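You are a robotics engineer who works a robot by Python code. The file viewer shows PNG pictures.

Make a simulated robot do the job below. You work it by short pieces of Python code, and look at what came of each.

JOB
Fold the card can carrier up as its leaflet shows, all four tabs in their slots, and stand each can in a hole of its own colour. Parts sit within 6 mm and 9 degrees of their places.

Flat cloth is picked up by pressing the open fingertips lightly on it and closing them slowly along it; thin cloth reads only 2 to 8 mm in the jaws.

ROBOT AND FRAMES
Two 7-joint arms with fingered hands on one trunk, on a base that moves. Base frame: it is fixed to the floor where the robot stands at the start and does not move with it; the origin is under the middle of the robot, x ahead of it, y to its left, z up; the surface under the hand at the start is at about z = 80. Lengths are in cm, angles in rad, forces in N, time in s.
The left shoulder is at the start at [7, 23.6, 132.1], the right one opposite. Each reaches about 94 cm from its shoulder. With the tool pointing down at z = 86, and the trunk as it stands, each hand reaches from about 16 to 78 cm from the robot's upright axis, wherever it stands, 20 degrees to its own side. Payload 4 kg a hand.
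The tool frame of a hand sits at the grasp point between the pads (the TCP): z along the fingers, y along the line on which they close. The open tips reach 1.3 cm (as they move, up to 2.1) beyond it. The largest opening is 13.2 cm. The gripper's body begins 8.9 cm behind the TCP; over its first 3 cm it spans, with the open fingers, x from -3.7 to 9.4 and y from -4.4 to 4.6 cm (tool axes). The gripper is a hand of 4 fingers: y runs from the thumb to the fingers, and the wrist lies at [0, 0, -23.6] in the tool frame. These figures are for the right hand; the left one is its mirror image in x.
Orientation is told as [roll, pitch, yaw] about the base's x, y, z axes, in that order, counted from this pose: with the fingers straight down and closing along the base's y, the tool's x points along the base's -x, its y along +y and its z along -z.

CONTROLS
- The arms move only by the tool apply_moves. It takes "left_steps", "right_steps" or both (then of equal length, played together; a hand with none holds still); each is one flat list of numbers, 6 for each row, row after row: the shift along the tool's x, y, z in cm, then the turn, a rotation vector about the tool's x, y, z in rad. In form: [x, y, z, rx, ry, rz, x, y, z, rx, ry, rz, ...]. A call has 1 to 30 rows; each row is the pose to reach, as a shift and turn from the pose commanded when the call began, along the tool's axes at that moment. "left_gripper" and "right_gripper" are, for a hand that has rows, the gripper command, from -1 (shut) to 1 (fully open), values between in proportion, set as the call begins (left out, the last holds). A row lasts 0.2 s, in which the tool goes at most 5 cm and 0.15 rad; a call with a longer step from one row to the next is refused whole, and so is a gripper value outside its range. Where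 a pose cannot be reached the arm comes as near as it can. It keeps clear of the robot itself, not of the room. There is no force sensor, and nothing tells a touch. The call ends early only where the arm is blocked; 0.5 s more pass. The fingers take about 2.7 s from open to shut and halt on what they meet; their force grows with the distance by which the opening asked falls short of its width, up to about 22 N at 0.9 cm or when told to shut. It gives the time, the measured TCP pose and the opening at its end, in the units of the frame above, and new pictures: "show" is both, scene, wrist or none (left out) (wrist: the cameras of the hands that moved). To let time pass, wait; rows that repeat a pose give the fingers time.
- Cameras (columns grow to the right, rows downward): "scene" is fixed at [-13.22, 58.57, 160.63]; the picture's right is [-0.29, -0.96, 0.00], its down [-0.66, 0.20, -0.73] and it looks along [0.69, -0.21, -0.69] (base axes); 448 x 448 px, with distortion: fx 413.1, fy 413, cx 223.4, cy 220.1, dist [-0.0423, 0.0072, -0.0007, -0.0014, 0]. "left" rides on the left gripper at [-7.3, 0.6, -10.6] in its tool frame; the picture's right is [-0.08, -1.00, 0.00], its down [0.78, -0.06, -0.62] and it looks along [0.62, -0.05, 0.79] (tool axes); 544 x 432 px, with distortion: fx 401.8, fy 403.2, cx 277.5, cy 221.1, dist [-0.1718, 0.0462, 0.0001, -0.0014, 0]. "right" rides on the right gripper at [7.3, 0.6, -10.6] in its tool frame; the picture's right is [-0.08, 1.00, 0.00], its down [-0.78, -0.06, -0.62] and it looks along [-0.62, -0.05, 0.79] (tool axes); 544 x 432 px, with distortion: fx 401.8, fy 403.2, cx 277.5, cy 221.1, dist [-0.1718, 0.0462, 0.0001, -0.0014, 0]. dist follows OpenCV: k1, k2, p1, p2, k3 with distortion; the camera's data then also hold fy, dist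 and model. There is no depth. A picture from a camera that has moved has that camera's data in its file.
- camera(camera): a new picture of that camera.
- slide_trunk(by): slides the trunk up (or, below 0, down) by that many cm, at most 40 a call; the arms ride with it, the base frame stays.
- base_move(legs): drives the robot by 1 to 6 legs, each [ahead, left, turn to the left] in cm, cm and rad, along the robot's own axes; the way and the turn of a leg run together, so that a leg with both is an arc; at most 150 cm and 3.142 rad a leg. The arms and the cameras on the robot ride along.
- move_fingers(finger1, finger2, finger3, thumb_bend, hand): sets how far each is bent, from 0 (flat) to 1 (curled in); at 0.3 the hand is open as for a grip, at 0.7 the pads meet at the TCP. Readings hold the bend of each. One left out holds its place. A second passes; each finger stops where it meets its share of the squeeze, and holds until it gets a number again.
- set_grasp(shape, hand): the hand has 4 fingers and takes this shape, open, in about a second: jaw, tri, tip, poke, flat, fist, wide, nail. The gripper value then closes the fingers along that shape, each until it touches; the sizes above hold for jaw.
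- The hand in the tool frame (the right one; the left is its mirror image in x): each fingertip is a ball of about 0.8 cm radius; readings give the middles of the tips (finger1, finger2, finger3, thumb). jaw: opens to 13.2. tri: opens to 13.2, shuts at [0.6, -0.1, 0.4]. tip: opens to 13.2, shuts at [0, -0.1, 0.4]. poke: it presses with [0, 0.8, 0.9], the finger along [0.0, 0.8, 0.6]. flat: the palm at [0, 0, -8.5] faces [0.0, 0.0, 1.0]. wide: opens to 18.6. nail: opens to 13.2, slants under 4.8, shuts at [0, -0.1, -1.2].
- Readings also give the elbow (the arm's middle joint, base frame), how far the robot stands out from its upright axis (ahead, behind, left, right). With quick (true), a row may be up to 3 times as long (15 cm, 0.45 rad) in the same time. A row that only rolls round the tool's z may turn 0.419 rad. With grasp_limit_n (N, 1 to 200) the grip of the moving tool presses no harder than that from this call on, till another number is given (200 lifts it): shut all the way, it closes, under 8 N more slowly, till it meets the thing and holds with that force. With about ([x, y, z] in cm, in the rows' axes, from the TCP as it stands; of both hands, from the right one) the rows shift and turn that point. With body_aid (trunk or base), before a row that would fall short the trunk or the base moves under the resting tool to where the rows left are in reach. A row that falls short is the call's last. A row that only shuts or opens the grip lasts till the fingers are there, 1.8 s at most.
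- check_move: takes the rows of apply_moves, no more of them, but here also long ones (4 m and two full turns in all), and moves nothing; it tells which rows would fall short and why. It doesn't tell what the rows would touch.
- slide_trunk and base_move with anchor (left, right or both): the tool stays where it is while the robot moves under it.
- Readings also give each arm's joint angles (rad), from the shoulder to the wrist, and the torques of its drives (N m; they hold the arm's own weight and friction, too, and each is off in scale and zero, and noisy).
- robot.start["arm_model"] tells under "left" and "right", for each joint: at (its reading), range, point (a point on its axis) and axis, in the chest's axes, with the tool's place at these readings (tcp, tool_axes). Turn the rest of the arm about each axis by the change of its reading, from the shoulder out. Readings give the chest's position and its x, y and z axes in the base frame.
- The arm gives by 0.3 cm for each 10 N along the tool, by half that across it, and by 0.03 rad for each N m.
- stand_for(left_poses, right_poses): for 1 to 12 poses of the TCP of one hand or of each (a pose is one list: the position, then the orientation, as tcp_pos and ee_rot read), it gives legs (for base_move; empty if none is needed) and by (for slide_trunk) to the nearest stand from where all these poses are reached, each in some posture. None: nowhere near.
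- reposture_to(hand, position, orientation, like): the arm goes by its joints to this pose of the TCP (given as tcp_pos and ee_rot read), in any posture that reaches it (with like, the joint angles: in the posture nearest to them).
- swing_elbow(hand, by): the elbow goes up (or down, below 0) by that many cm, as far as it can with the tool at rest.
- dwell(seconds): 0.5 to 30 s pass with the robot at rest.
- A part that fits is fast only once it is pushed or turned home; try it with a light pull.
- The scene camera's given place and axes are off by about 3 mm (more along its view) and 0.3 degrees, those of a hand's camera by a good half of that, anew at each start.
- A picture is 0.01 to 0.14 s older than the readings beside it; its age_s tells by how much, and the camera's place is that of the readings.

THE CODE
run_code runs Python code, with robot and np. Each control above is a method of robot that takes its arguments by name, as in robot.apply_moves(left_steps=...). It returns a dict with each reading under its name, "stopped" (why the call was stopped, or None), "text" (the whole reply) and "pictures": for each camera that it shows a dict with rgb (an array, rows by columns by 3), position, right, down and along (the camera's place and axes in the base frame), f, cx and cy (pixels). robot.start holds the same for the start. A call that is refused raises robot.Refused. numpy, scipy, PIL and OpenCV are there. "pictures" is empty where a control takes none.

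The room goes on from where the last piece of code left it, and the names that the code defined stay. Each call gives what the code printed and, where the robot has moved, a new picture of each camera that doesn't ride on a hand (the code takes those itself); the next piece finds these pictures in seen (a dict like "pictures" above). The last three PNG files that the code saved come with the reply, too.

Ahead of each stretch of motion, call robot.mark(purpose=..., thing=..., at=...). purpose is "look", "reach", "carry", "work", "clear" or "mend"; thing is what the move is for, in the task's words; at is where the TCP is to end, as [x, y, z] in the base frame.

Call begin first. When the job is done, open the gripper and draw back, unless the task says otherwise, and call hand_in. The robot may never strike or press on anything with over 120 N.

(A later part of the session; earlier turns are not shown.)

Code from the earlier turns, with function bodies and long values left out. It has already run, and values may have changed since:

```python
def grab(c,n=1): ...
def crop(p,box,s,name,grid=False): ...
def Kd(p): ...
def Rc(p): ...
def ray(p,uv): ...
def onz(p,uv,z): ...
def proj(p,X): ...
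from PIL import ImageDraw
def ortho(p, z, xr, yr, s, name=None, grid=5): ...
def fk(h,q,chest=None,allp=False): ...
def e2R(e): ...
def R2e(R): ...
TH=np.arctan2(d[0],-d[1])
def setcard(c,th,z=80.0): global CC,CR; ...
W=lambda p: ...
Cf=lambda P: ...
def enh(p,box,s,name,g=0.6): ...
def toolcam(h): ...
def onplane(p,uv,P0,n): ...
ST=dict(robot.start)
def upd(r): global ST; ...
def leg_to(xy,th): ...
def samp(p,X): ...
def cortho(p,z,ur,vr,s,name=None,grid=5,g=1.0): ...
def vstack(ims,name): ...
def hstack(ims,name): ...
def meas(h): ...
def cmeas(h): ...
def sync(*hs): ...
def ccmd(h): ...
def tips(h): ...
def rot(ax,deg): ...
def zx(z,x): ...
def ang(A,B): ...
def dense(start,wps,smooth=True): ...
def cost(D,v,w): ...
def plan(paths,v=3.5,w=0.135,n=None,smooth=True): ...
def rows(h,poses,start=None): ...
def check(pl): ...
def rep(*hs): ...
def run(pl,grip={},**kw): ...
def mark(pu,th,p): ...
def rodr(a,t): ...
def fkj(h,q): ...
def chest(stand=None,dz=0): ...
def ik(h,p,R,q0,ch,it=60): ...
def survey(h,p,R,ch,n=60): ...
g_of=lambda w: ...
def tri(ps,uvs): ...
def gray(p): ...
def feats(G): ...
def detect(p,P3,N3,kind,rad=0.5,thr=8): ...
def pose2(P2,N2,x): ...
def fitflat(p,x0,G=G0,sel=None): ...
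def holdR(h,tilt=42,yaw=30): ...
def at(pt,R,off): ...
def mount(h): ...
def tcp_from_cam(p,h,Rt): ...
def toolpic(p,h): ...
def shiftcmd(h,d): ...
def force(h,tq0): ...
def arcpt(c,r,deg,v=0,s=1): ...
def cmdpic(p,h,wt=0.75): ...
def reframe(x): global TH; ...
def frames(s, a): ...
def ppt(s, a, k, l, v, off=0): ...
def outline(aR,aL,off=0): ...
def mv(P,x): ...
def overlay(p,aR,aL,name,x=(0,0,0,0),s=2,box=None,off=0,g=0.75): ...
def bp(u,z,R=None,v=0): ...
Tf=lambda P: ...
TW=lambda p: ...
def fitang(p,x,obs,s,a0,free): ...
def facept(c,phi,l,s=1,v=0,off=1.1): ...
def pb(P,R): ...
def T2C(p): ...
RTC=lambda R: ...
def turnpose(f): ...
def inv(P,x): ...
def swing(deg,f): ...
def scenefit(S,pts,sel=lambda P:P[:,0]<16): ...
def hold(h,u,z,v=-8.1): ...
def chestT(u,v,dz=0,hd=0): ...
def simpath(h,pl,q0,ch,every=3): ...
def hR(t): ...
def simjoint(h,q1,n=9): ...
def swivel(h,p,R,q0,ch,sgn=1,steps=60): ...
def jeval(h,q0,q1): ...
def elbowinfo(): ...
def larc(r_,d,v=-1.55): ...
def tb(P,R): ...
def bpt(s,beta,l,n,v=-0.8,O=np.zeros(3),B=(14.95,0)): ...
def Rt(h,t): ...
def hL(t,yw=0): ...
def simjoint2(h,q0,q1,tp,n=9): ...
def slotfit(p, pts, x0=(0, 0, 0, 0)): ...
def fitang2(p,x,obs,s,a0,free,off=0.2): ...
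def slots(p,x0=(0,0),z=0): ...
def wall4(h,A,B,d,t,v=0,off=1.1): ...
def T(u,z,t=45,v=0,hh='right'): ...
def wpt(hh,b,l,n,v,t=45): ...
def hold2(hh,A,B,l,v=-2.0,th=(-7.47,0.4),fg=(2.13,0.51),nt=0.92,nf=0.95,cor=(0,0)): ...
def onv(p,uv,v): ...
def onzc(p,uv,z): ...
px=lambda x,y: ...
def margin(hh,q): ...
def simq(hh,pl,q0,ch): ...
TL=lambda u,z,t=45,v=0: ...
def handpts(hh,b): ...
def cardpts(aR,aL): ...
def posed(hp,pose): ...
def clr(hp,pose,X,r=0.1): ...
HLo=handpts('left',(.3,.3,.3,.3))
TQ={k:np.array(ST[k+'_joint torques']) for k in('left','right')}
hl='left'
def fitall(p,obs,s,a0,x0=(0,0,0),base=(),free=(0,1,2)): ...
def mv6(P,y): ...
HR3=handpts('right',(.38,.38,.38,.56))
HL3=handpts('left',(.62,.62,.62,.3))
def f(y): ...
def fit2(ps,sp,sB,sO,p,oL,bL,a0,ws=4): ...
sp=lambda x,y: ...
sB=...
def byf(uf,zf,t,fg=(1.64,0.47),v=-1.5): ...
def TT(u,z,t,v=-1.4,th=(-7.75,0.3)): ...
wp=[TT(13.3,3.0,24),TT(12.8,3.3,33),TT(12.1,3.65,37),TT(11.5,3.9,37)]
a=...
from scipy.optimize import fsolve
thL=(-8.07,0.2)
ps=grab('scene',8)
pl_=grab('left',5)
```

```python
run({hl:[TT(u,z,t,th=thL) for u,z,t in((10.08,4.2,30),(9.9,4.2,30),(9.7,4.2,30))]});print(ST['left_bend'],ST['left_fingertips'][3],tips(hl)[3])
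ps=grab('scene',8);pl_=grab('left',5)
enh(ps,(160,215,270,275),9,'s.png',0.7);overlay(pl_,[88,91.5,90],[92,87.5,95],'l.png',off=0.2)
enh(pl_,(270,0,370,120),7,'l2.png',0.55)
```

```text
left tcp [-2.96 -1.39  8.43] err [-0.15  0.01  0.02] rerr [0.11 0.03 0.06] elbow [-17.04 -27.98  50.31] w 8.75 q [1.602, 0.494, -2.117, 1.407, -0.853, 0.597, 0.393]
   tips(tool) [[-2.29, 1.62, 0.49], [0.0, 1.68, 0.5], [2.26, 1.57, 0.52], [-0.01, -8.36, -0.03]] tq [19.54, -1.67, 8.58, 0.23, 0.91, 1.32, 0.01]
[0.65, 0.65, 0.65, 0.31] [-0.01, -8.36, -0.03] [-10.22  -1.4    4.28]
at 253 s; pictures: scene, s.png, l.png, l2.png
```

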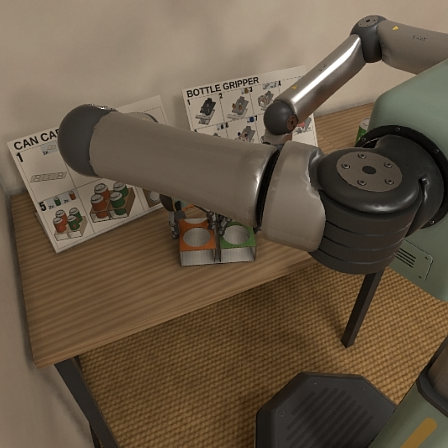

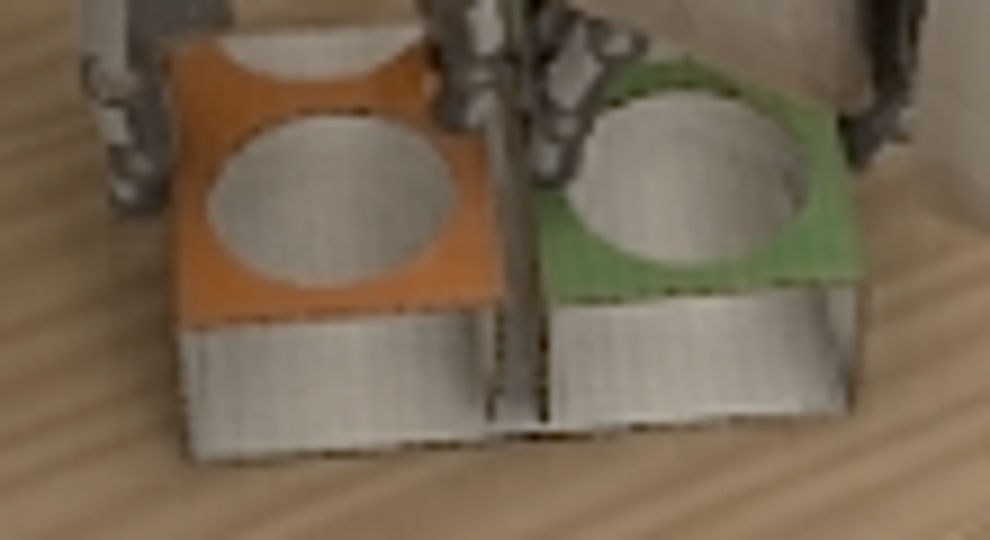

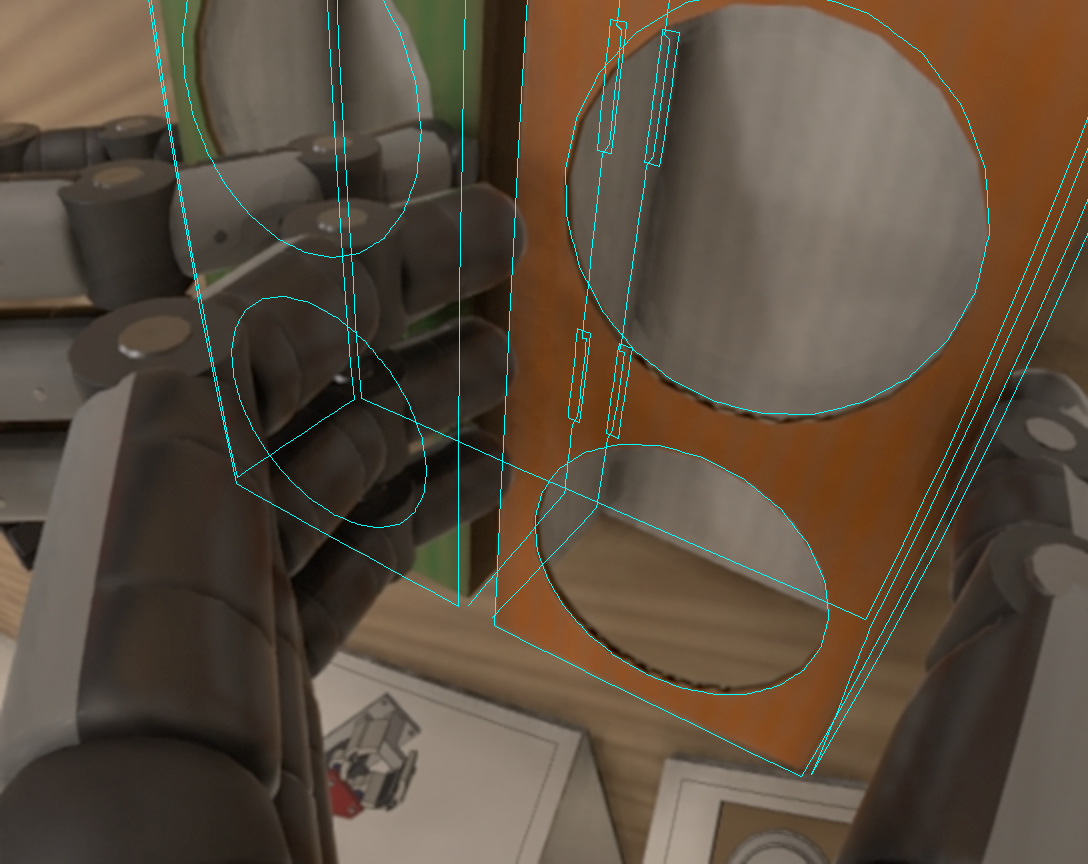

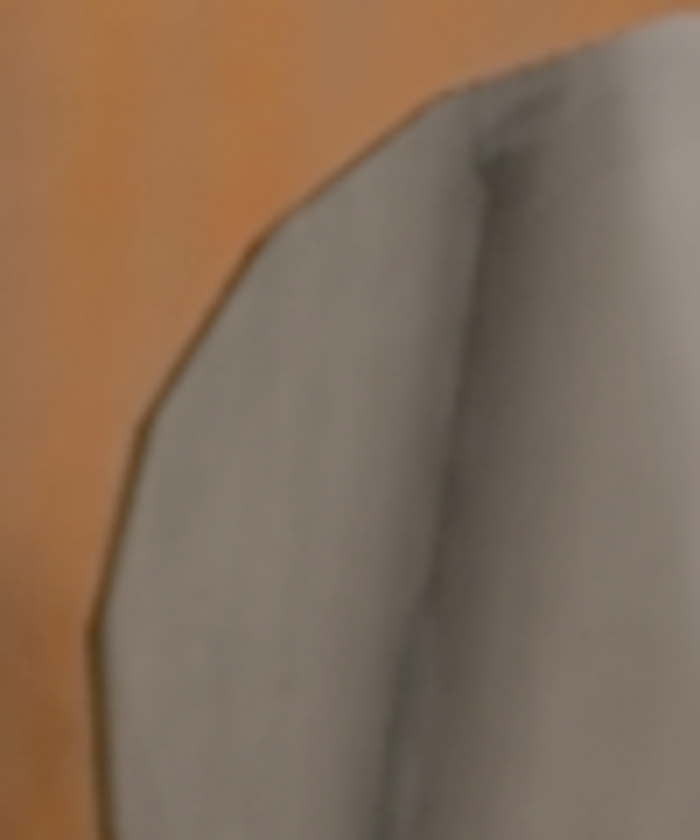

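```python
run({hl:[TT(u,z,t,th=thL) for u,z,t in((9.57,4.2,30),(9.45,4.2,30))]});print(ST['left_bend'],ST['left_fingertips'][3],tips(hl)[3])
ps=grab('scene',8);pl_=grab('left',5)
enh(ps,(160,215,270,275),9,'s.png',0.7)
enh(pl_,(275,0,375,120),7,'l2.png',0.55)
```

```text
left tcp [-2.72 -1.34  8.41] err [-0.16  0.06  0.  ] rerr [0.11 0.09 0.12] elbow [-17.44 -27.86  50.16] w 8.76 q [1.6, 0.494, -2.115, 1.412, -0.853, 0.59, 0.398]
   tips(tool) [[-2.29, 1.62, 0.49], [0.0, 1.68, 0.5], [2.26, 1.57, 0.52], [-0.01, -8.36, -0.03]] tq [19.27, -1.49, 8.33, 1.16, 0.81, 1.19, 0.05]
[0.65, 0.65, 0.65, 0.31] [-0.01, -8.36, -0.03] [-9.98 -1.35  4.27]
at 253 s; pictures: scene, s.png, l2.png
```

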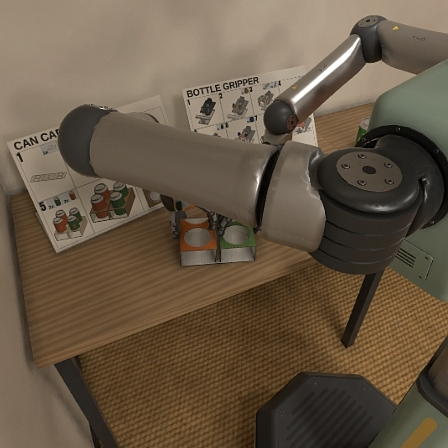

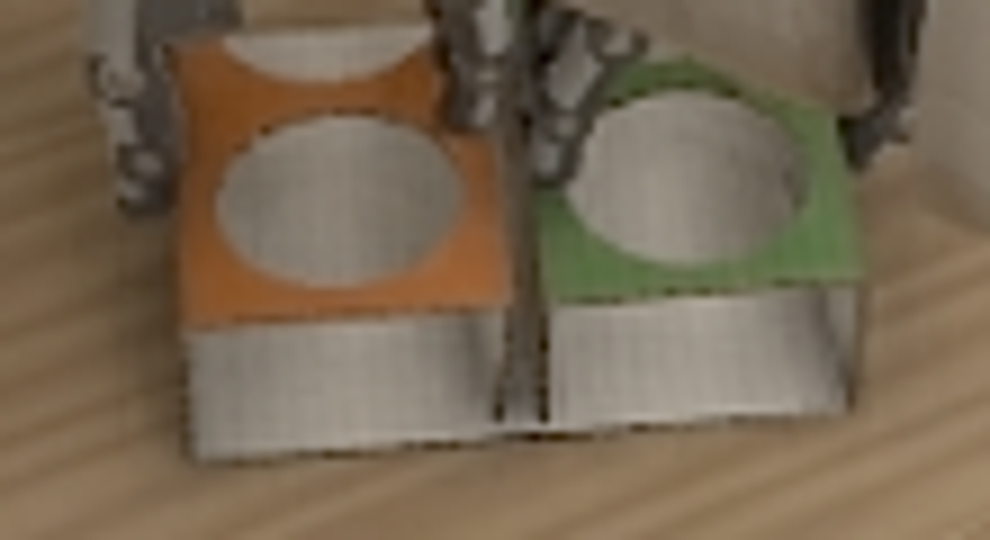

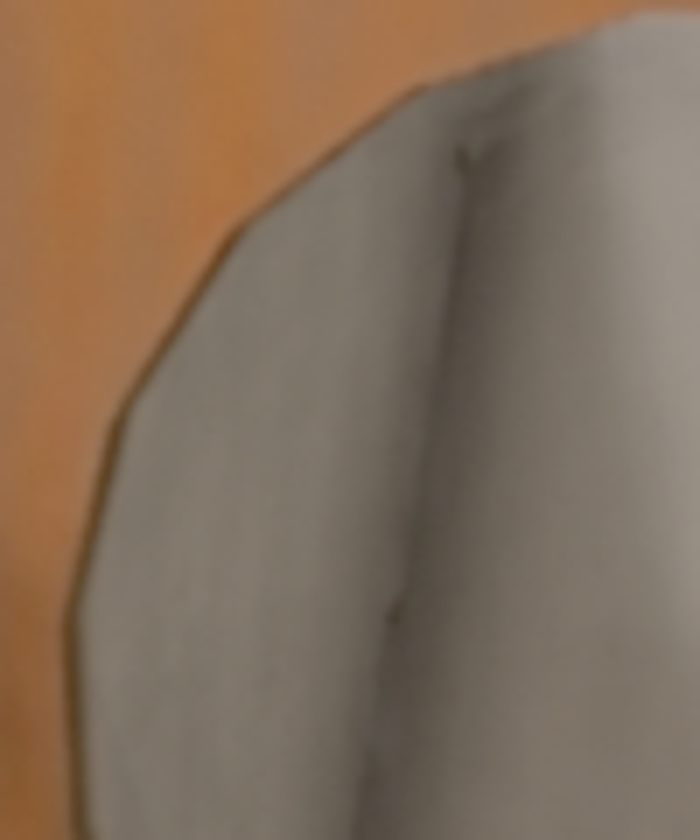

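```python
upd(robot.move_fingers(finger1=0.70,finger2=0.70,finger3=0.70,hand='left'));print(ST['left_bend'],ST['left_fingertips'],tips(hl))
ft=np.array(ST['left_fingertips']);thL=tuple(ft[3,1:]);fgL=(ft[:3,1].mean(),ft[:3,2].mean())
tL=tips(hl)[3];P,R=ccmd(hl);tc=P+R@np.array([0,*thL]);D=np.hypot(fgL[0]-thL[0],fgL[1]-thL[1])
def tilt_for(zf): return np.degrees(np.arcsin((zf-tc[2])/D)+np.arctan2(fgL[1]-thL[1],fgL[0]-thL[0]))
print(tL,tc,D,tilt_for(6.4),tc[0]+np.sqrt(D*D-(6.4-tc[2])**2))
P,R=ccmd('right');thR=np.array(ST['right_fingertips'][3])*[0,1,1];tr=P+R@thR;print(tr,tips('right')[3])
ps=grab('scene',6);enh(ps,(160,215,270,275),9,'s.png',0.7)
```

```text
[0.7, 0.7, 0.7, 0.31] [[-2.31, 0.91, 0.53], [-0.01, 0.98, 0.54], [2.27, 0.87, 0.49], [0.0, -8.42, -0.12]] [[ -1.66  -3.72   8.4 ]
 [ -1.6   -1.42   8.43]
 [ -1.73   0.86   8.42]
 [-10.08  -1.42   4.32]]
[-10.08  -1.42   4.32] [-9.91 -1.4   4.3 ] 9.36190151625192 16.869064262951248 -0.7892865775268767
[10.48 -1.42  3.75] [10.43 -1.39  4.19]
at 254 s; pictures: scene, s.png
```

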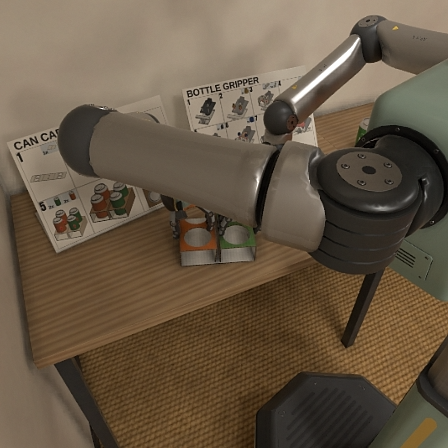

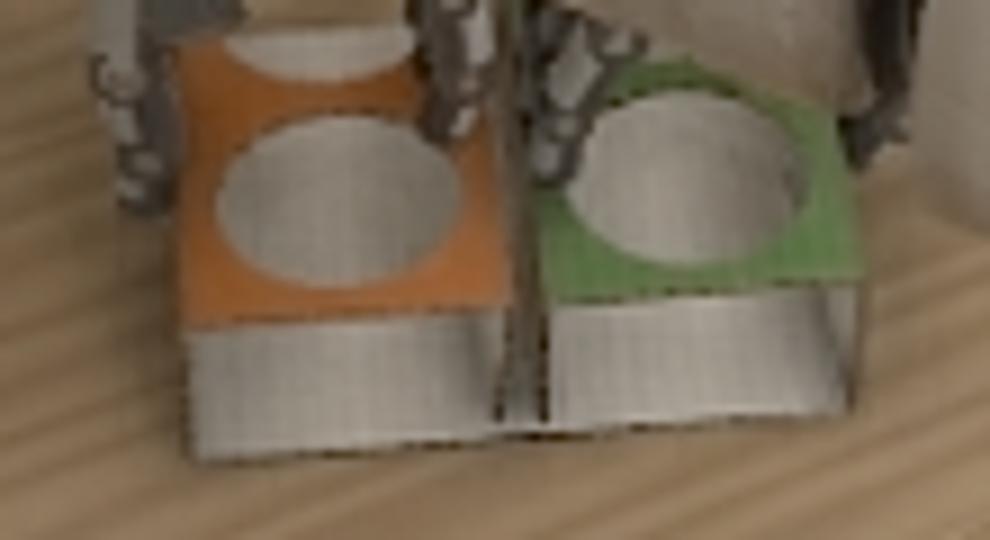

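```python
def TR(t,d=(0,0,0)):
    R=Rt('right',t);return (at(tr+[0,0,0.4]+np.array(d),R,thR),R)
def TLc(t,du=0):
    R=Rt(hl,t);return (at(tc+[du,0,0],R,[0,*thL]),R)
TQ[hl]=np.array(ST['left_joint torques'])
run({'right':[TR(t) for t in(16,22,28,32,32,32,32)],hl:[TLc(*a) for a in((29.5,0),(27,0),(24,0),(21,0),(18.8,0),(17.8,-0.2),(17,-0.5))]})
print(tips(hl),force(hl,TQ[hl]))
ps=grab('scene',8);pl_=grab('left',5)
enh(ps,(160,215,270,275),9,'s.png',0.7);overlay(pl_,[88,91.5,90],[90,90,90],'l.png',off=0.2,x=(.1,0,0,0))
```

```text
right tcp [ 8.57 -1.26  5.95] err [ 0.46  0.16 -0.06] rerr [0.29 0.03 0.04] elbow [46.02 15.24 44.91] w 7.49 q [1.414, 0.536, -2.035, 2.021, -0.541, -0.555, 1.785]
   tips(tool) [[2.29, 6.16, 0.47], [0.03, 6.11, 0.47], [-2.3, 6.12, 0.55], [-0.09, -2.61, 0.43]] tq [18.77, 0.77, 10.13, 3.35, 2.26, 0.16, 0.03]
left tcp [-2.22 -1.38  6.88] err [0.11 0.02 0.23] rerr [-0.06 -0.07 -0.05] elbow [-16.26 -26.15  51.35] w 7.87 q [1.632, 0.435, -2.128, 1.52, -0.901, 0.342, 0.504]
   tips(tool) [[-2.25, 0.76, 0.51], [-0.02, 0.84, 0.48], [2.27, 0.87, 0.49], [0.01, -8.33, 0.04]] tq [16.23, -1.68, 6.16, -0.46, 0.7, 0.11, 0.07]
[[ -1.35  -3.63   6.62]
 [ -1.28  -1.4    6.67]
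 [ -1.24   0.89   6.66]
 [-10.17  -1.36   4.4 ]] [ 1.15 -3.35 11.09]
at 256 s; pictures: scene, s.png, l.png
```

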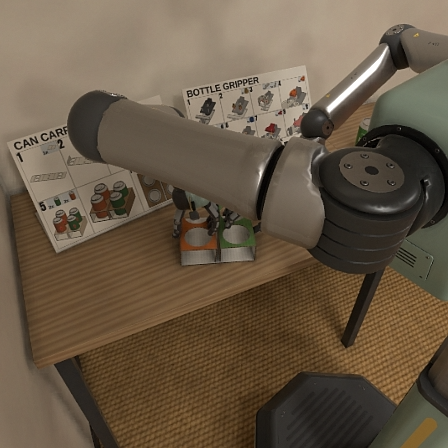

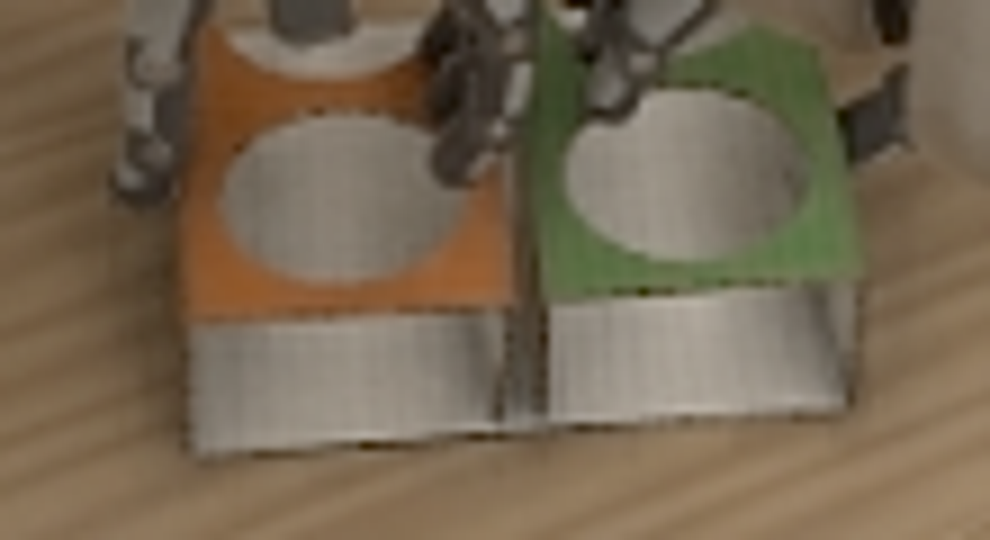

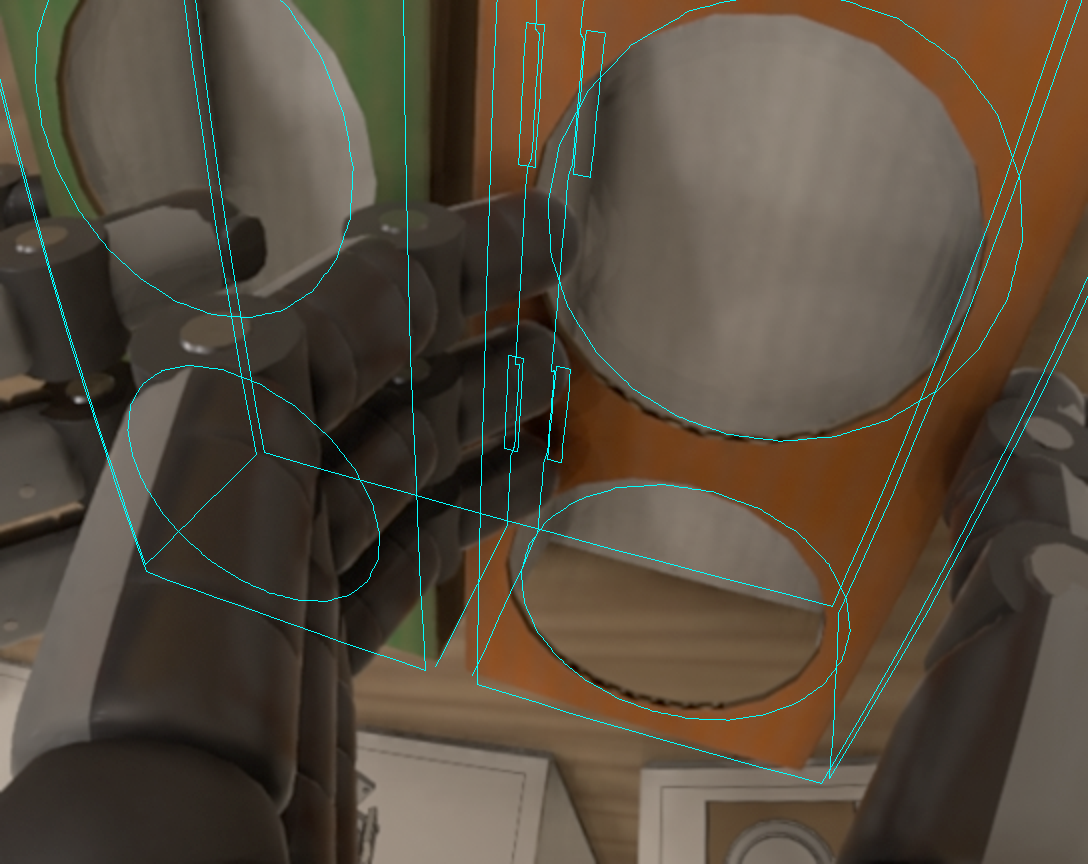

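```python
run({hl:[TLc(*a) for a in((16.5,-0.7),(16.2,-0.95),(16,-1.15),(16,-1.15))]})
print(tips(hl),force(hl,TQ[hl]))
ps=grab('scene',10);pl_=grab('left',5)
enh(ps,(160,215,270,275),9,'s.png',0.7);overlay(pl_,[88,91.5,90],[90,90,90],'l.png',off=0.2,x=(.1,0,0,0))
```

```text
left tcp [-2.66 -1.26  6.99] err [0.28 0.14 0.48] rerr [ 0.11 -0.39 -0.17] elbow [-15.96 -26.29  51.34] w 7.7 q [1.635, 0.438, -2.129, 1.52, -0.902, 0.333, 0.501]
   tips(tool) [[-2.25, 0.76, 0.51], [0.0, 0.94, 0.62], [2.31, 0.63, 0.49], [-0.08, -8.1, 0.11]] tq [16.76, 1.42, 3.65, -1.67, -0.52, -1.2, 0.14]
[[ -1.79  -3.51   6.71]
 [ -1.58  -1.26   6.66]
 [ -1.91   1.05   6.7 ]
 [-10.4   -1.31   4.6 ]] [ 7.08 -0.67 11.13]
at 257 s; pictures: scene, s.png, l.png
```

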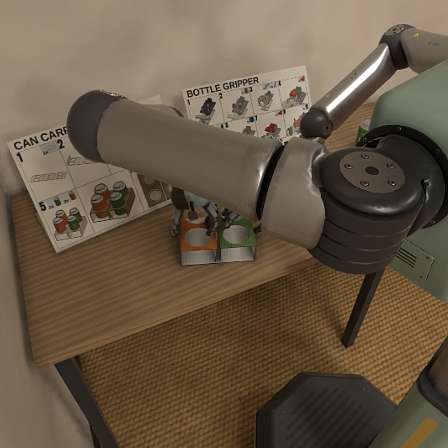

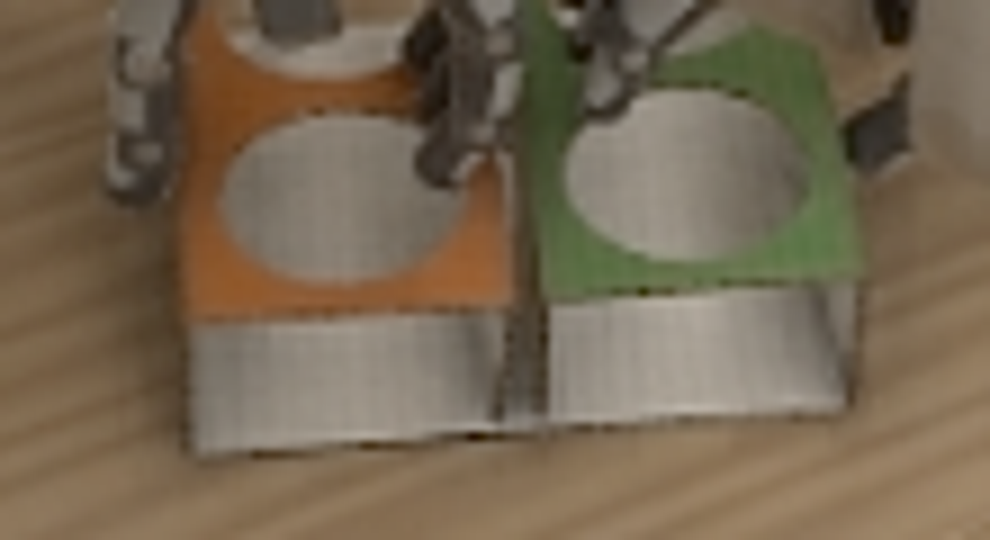

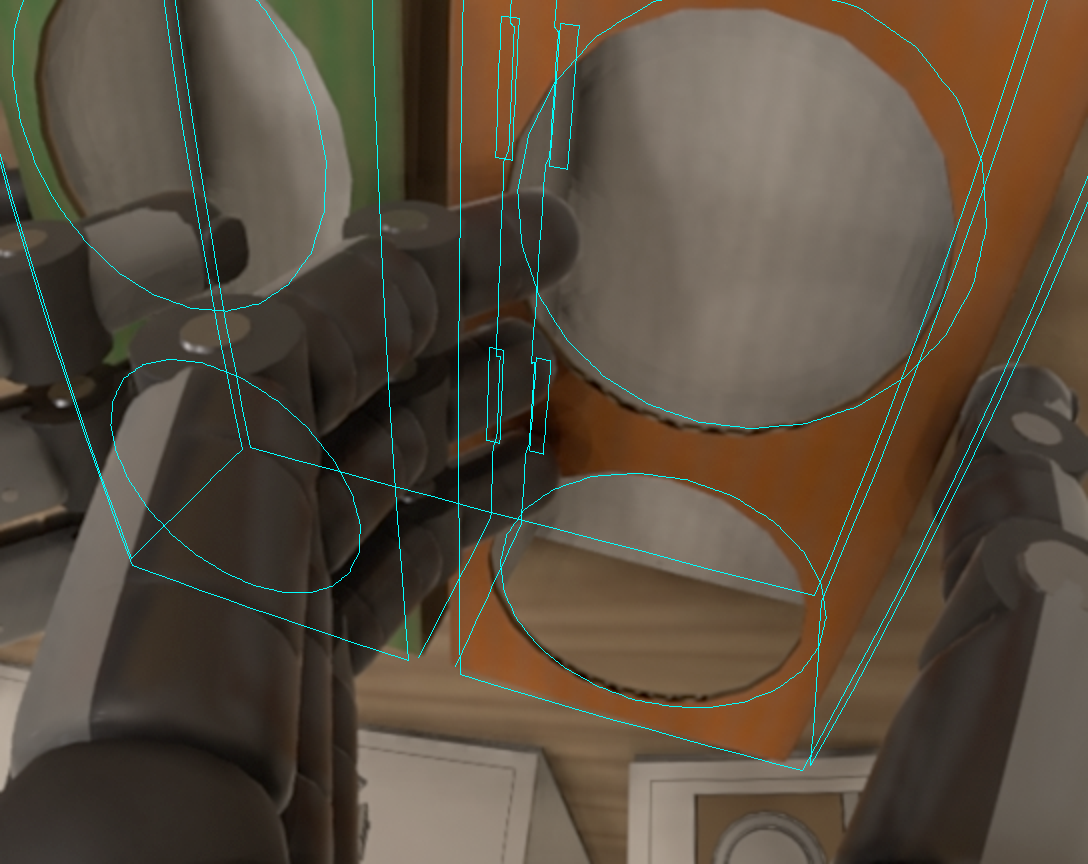

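```python
p0=robot.start['pictures']['scene']
print('now',Tf(CC),np.degrees(TH),'table heading',np.degrees(np.arctan2(*(TW([0,1,0])-TW([0,0,0]))[[1,0]])))
I=enh(p0,(100,170,340,320),4.5,'s0.png',0.8);d=ImageDraw.Draw(I)
o=np.array([[-9.4,-8.6,0],[9.4,-8.6,0],[9.4,8.6,0],[-9.4,8.6,0],[-9.4,-8.6,0]]);uv=(proj(p0,W(o+[0.05,0.85,0]))+.5-[100,170])*4.5
d.line([tuple(q) for q in uv],fill=(0,255,255));I.save('s0.png')
enh(p0,(0,0,448,448),2,'s1.png',0.8)
```

```text
now [ 6.24 -1.   -0.02] -10.809210174860652 table heading 8.62301481671882
at 257 s; pictures: s0.png, s1.png
```

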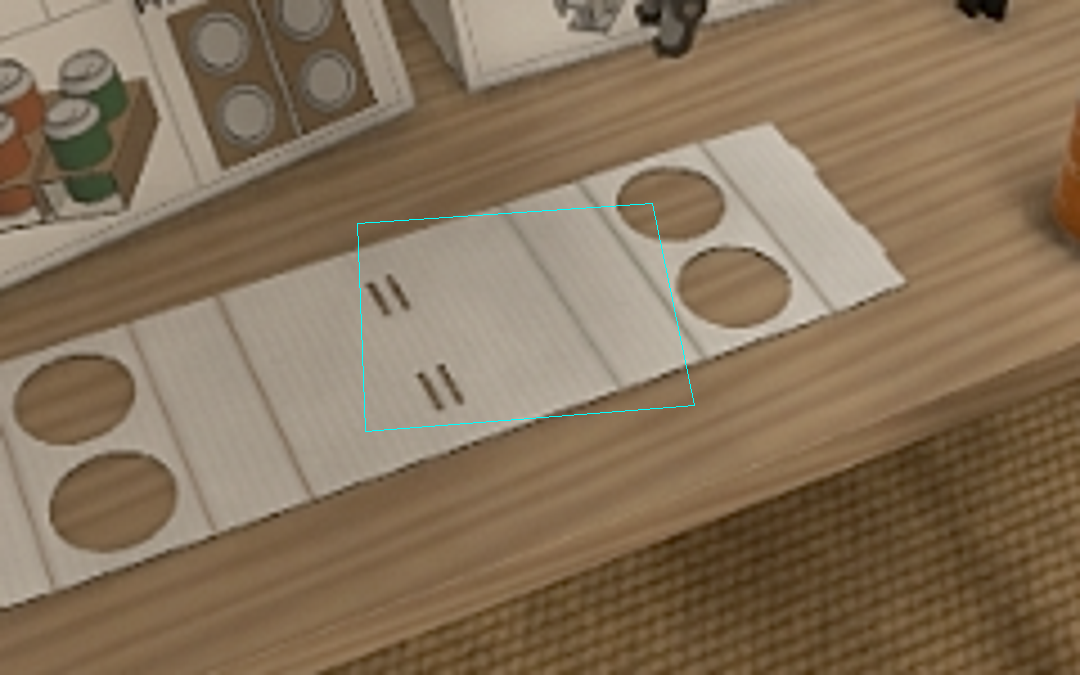

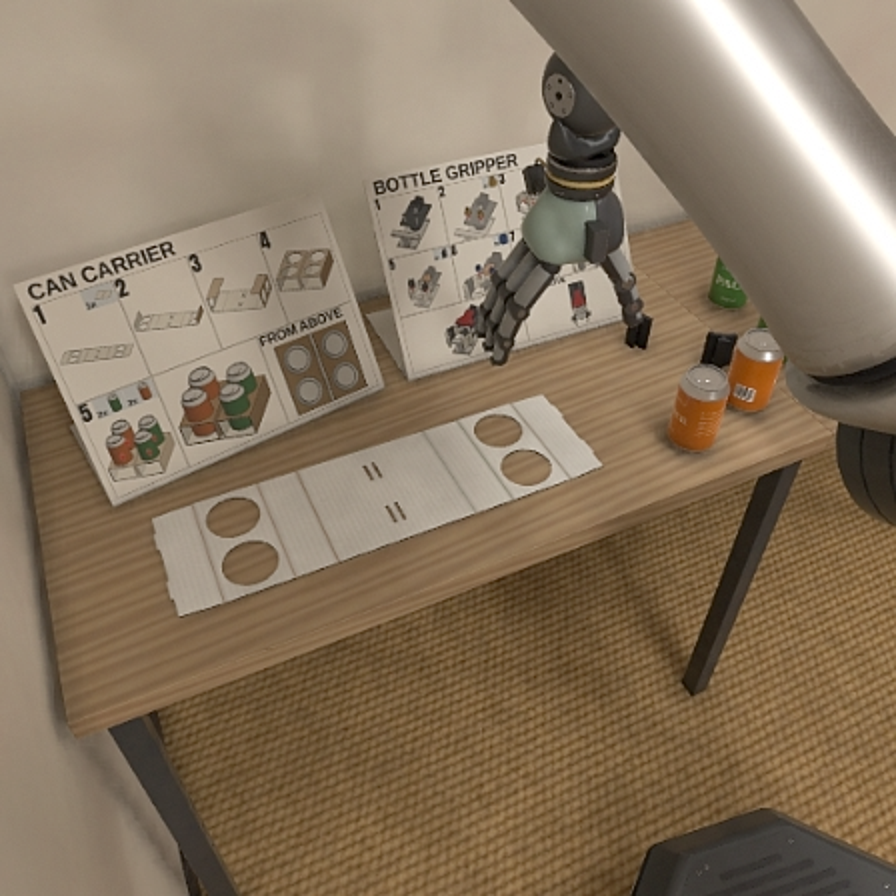

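```python
dx=np.r_[(T2C([2.0,-1.3,0])-T2C(Tf(CC)))[:2],np.radians(13)];print(dx)
def moved(pose,f):
    Rz=rot('z',np.degrees(dx[2]*f));return (Rz@pose[0]+[dx[0]*f,dx[1]*f,0],Rz@pose[1])
l0=TLc(21,-0.1);r0=ccmd('right')
fs=[0,0.08,0.25,0.47,0.7,0.9,1]
pl={hl:[TLc(18.5,-0.6),l0]+[moved(l0,f) for f in fs],'right':[r0,r0]+[moved(r0,f) for f in fs]}
print(simq(hl,pl[hl],ST['left_joint angles'],chest()),simq('right',pl['right'],ST['right_joint angles'],chest()))
mark('mend','card can carrier',pl['right'][-1][0])
run(pl);reframe([*dx,0]);print(tips(hl),tips('right'))
ps=grab('scene',6);pl_=grab('left',3);pr=grab('right',3)
overlay(pl_,[88,91.5,90],[95,85,95],'l.png',off=0.2);overlay(pr,[88,91.5,90],[95,85,95],'r.png',off=0.2,s=1.5)
```

```text
[-3.9  -1.69  0.23]
(array([ 1.6 ,  0.61, -2.09,  1.56, -0.86,  0.34,  0.6 ]), 'e 0.0 margin 0.44 elbow u -22..-18 z 50..51') (array([ 1.44,  0.44, -2.02,  1.84, -0.53, -0.3 ,  1.59]), 'e 0.0 margin 0.52 elbow u 51..54 z 45..45')
left tcp [-5.64 -3.59  7.11] err [ 0.   -0.06 -0.1 ] rerr [-0.39  0.17  0.13] elbow [-19.28 -31.33  50.38] w 7.74 q [1.592, 0.609, -2.08, 1.573, -0.871, 0.318, 0.611]
   tips(tool) [[-2.25, 0.76, 0.51], [-0.03, 0.92, 0.57], [2.31, 0.84, 0.52], [-0.08, -8.1, 0.11]] tq [18.85, 0.06, 7.9, -0.01, 0.51, 0.55, 0.01]
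right tcp [ 4.49 -1.11  5.93] err [ 0.17  0.14 -0.08] rerr [ 0.03 -0.14 -0.3 ] elbow [42.89 14.85 45.77] w 8.48 q [1.438, 0.456, -2.032, 1.859, -0.52, -0.321, 1.592]
   tips(tool) [[2.29, 6.16, 0.47], [0.03, 6.11, 0.47], [-2.3, 6.12, 0.55], [0.01, -3.56, 0.25]] tq [18.6, 1.13, 8.97, 2.55, 1.35, 0.26, -0.05]
[[-1.22 -3.7   6.92]
 [-1.06 -1.48  6.9 ]
 [-1.16  0.86  6.91]
 [-9.66 -1.57  4.14]] [[ 2.81 -3.58  8.78]
 [ 2.87 -1.32  8.76]
 [ 2.83  1.01  8.69]
 [11.19 -1.35  3.84]]
at 260 s; pictures: scene, l.png, r.png
```

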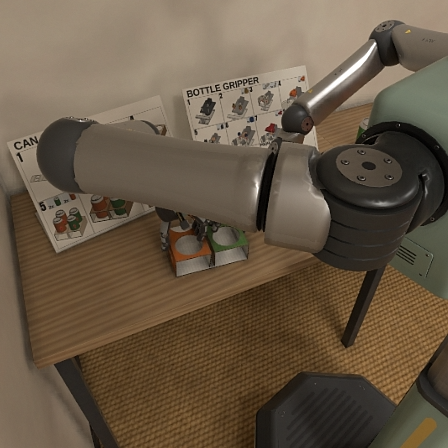

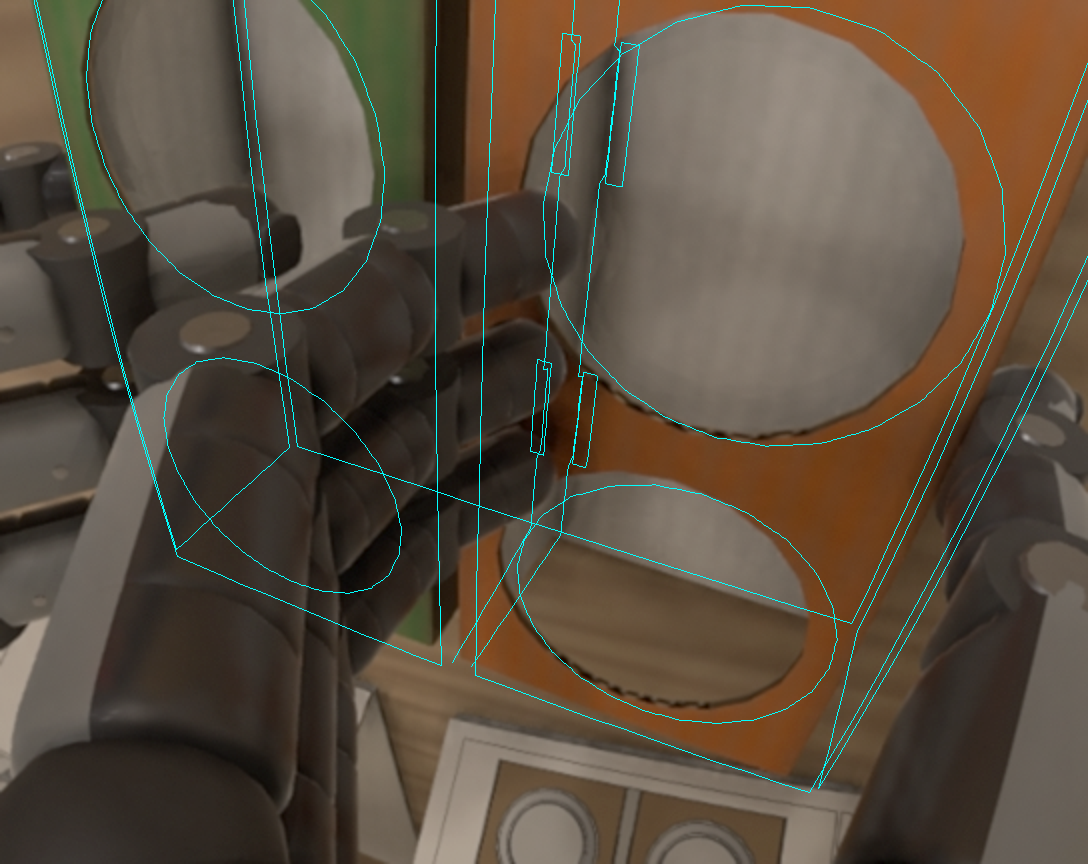

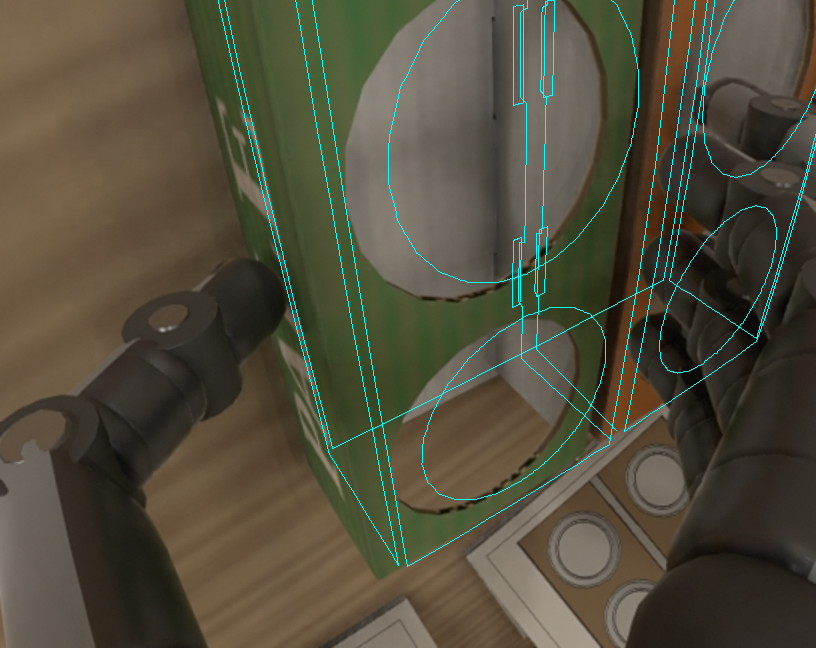

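```python
reframe([0.6,0,0,0])
def campose(hh,pose):
    p={k:v for k,v in (pl_ if hh=='left' else pr).items()}
    P,R=W(pose[0]),CR@pose[1];s=-1 if hh=='left' else 1
    p['position']=P+R@np.array([7.3*s,.6,-10.6]);p['right']=R@np.array([-.08,s*1.,0]);p['down']=R@np.array([-.78*s,-.06,-.62]);p['along']=R@np.array([-.62*s,-.05,.79]);return p
RLr=rot('z',-22)@Rt(hl,38);restL=(np.array([-23.,-11,15]),RLr)
H=np.array([[u,v,5.7] for u in(-4.6,5.1) for v in(-4.1,4.1)])
print(proj(campose(hl,restL),W(H)),proj(campose(hl,restL),W(H+[0,0,8])))
pL,RL=ccmd(hl);pR,RR=ccmd('right')
wl=[(pL+[-1.2,0,0.8],RL),(pL+[-6,-2,4],Rt(hl,27)),restL]
wr=[(pR+[1.0,0,0.5],RR),(pR+[2.2,-0.5,5],Rt('right',24)),(np.array([9,-3.5,17.]),Rt('right',14))]
pl=plan({hl:wl,'right':wr})
print(simq(hl,pl[hl],ST['left_joint angles'],chest()),simq('right',pl['right'],ST['right_joint angles'],chest()))
X=cardpts([88,91.5,90],[95,85,95])
print([(round(clr(HL3,p,X),1),round(clr(HR3,q,X),1),round(clr(HLo,p,posed(handpts('right',(.3,)*4),q),.95),1)) for p,q in zip(pl[hl],pl['right'])])
```

```text
[[197.8  210.58]
 [224.57 289.81]
 [138.53 202.24]
 [165.18 270.03]] [[117.6  258.64]
 [156.97 343.6 ]
 [ 67.51 239.96]
 [103.07 312.03]]
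(array([ 1.73,  0.58, -2.57,  0.95, -1.24,  1.22, -0.57]), 'e 0.0 margin 0.00 elbow u -26..-22 z 51..55') (array([ 1.74,  0.27, -1.9 ,  1.91, -1.03, -0.05,  2.01]), 'e 0.0 margin 0.43 elbow u 45..52 z 46..56')
[(np.float64(0.9), np.float64(0.2), np.float64(-1.6)), (np.float64(3.6), np.float64(1.1), np.float64(1.2)), (np.float64(5.5), np.float64(2.3), np.float64(4.1)), (np.float64(6.8), np.float64(3.8), np.float64(6.9)), (np.float64(8.7), np.float64(5.3), np.float64(9.7)), (np.float64(10.9), np.float64(6.9), np.float64(12.6)), (np.float64(13.2), np.float64(8.6), np.float64(15.6)), (np.float64(14.3), np.float64(9.3), np.float64(17.0))]
at 260 s; pictures: none, as the robot has not moved
```

```python
RLr=rot('z',-16)@Rt(hl,38);restL=(np.array([-23.,-11,15]),RLr);wl[-1]=restL
mark('clear','card can carrier',wr[-1][0])
run(plan({hl:wl,'right':wr}),{hl:1.0,'right':g_of(10)})
ps=grab('scene',10);pl_=grab('left',4);pr=grab('right',4)
enh(ps,(145,205,265,290),8,'s.png',0.7)
overlay(pl_,[88,91.5,90],[95,85,95],'l.png',off=0.2);overlay(pr,[88,91.5,90],[95,85,95],'r.png',off=0.2)
```

```text
left tcp [-22.91 -11.02  14.97] err [ 0.09 -0.02 -0.03] rerr [-0.05  0.03 -0.03] elbow [-24.31 -28.76  54.28] w 13.15 q [1.766, 0.695, -2.464, 1.068, -1.206, 1.115, -0.408]
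   tips(tool) [[-2.37, 7.36, 0.46], [-0.03, 7.42, 0.49], [2.3, 7.43, 0.61], [0.02, -7.56, 0.36]] tq [19.99, -1.47, 5.03, -3.05, -0.43, 0.62, 0.05]
right tcp [ 9.17 -3.53 16.88] err [ 0.17 -0.03 -0.12] rerr [ 0.17  0.04 -0.01] elbow [42.54  4.71 56.24] w 9.99 q [1.754, 0.278, -1.897, 1.939, -1.033, -0.049, 2.033]
   tips(tool) [[2.35, 5.83, 0.49], [-0.02, 5.79, 0.52], [-2.33, 5.77, 0.42], [0.02, -5.93, 0.39]] tq [19.0, 2.78, 8.54, 0.12, 0.62, 0.14, -0.11]
at 263 s; pictures: scene, s.png, l.png, r.png
```

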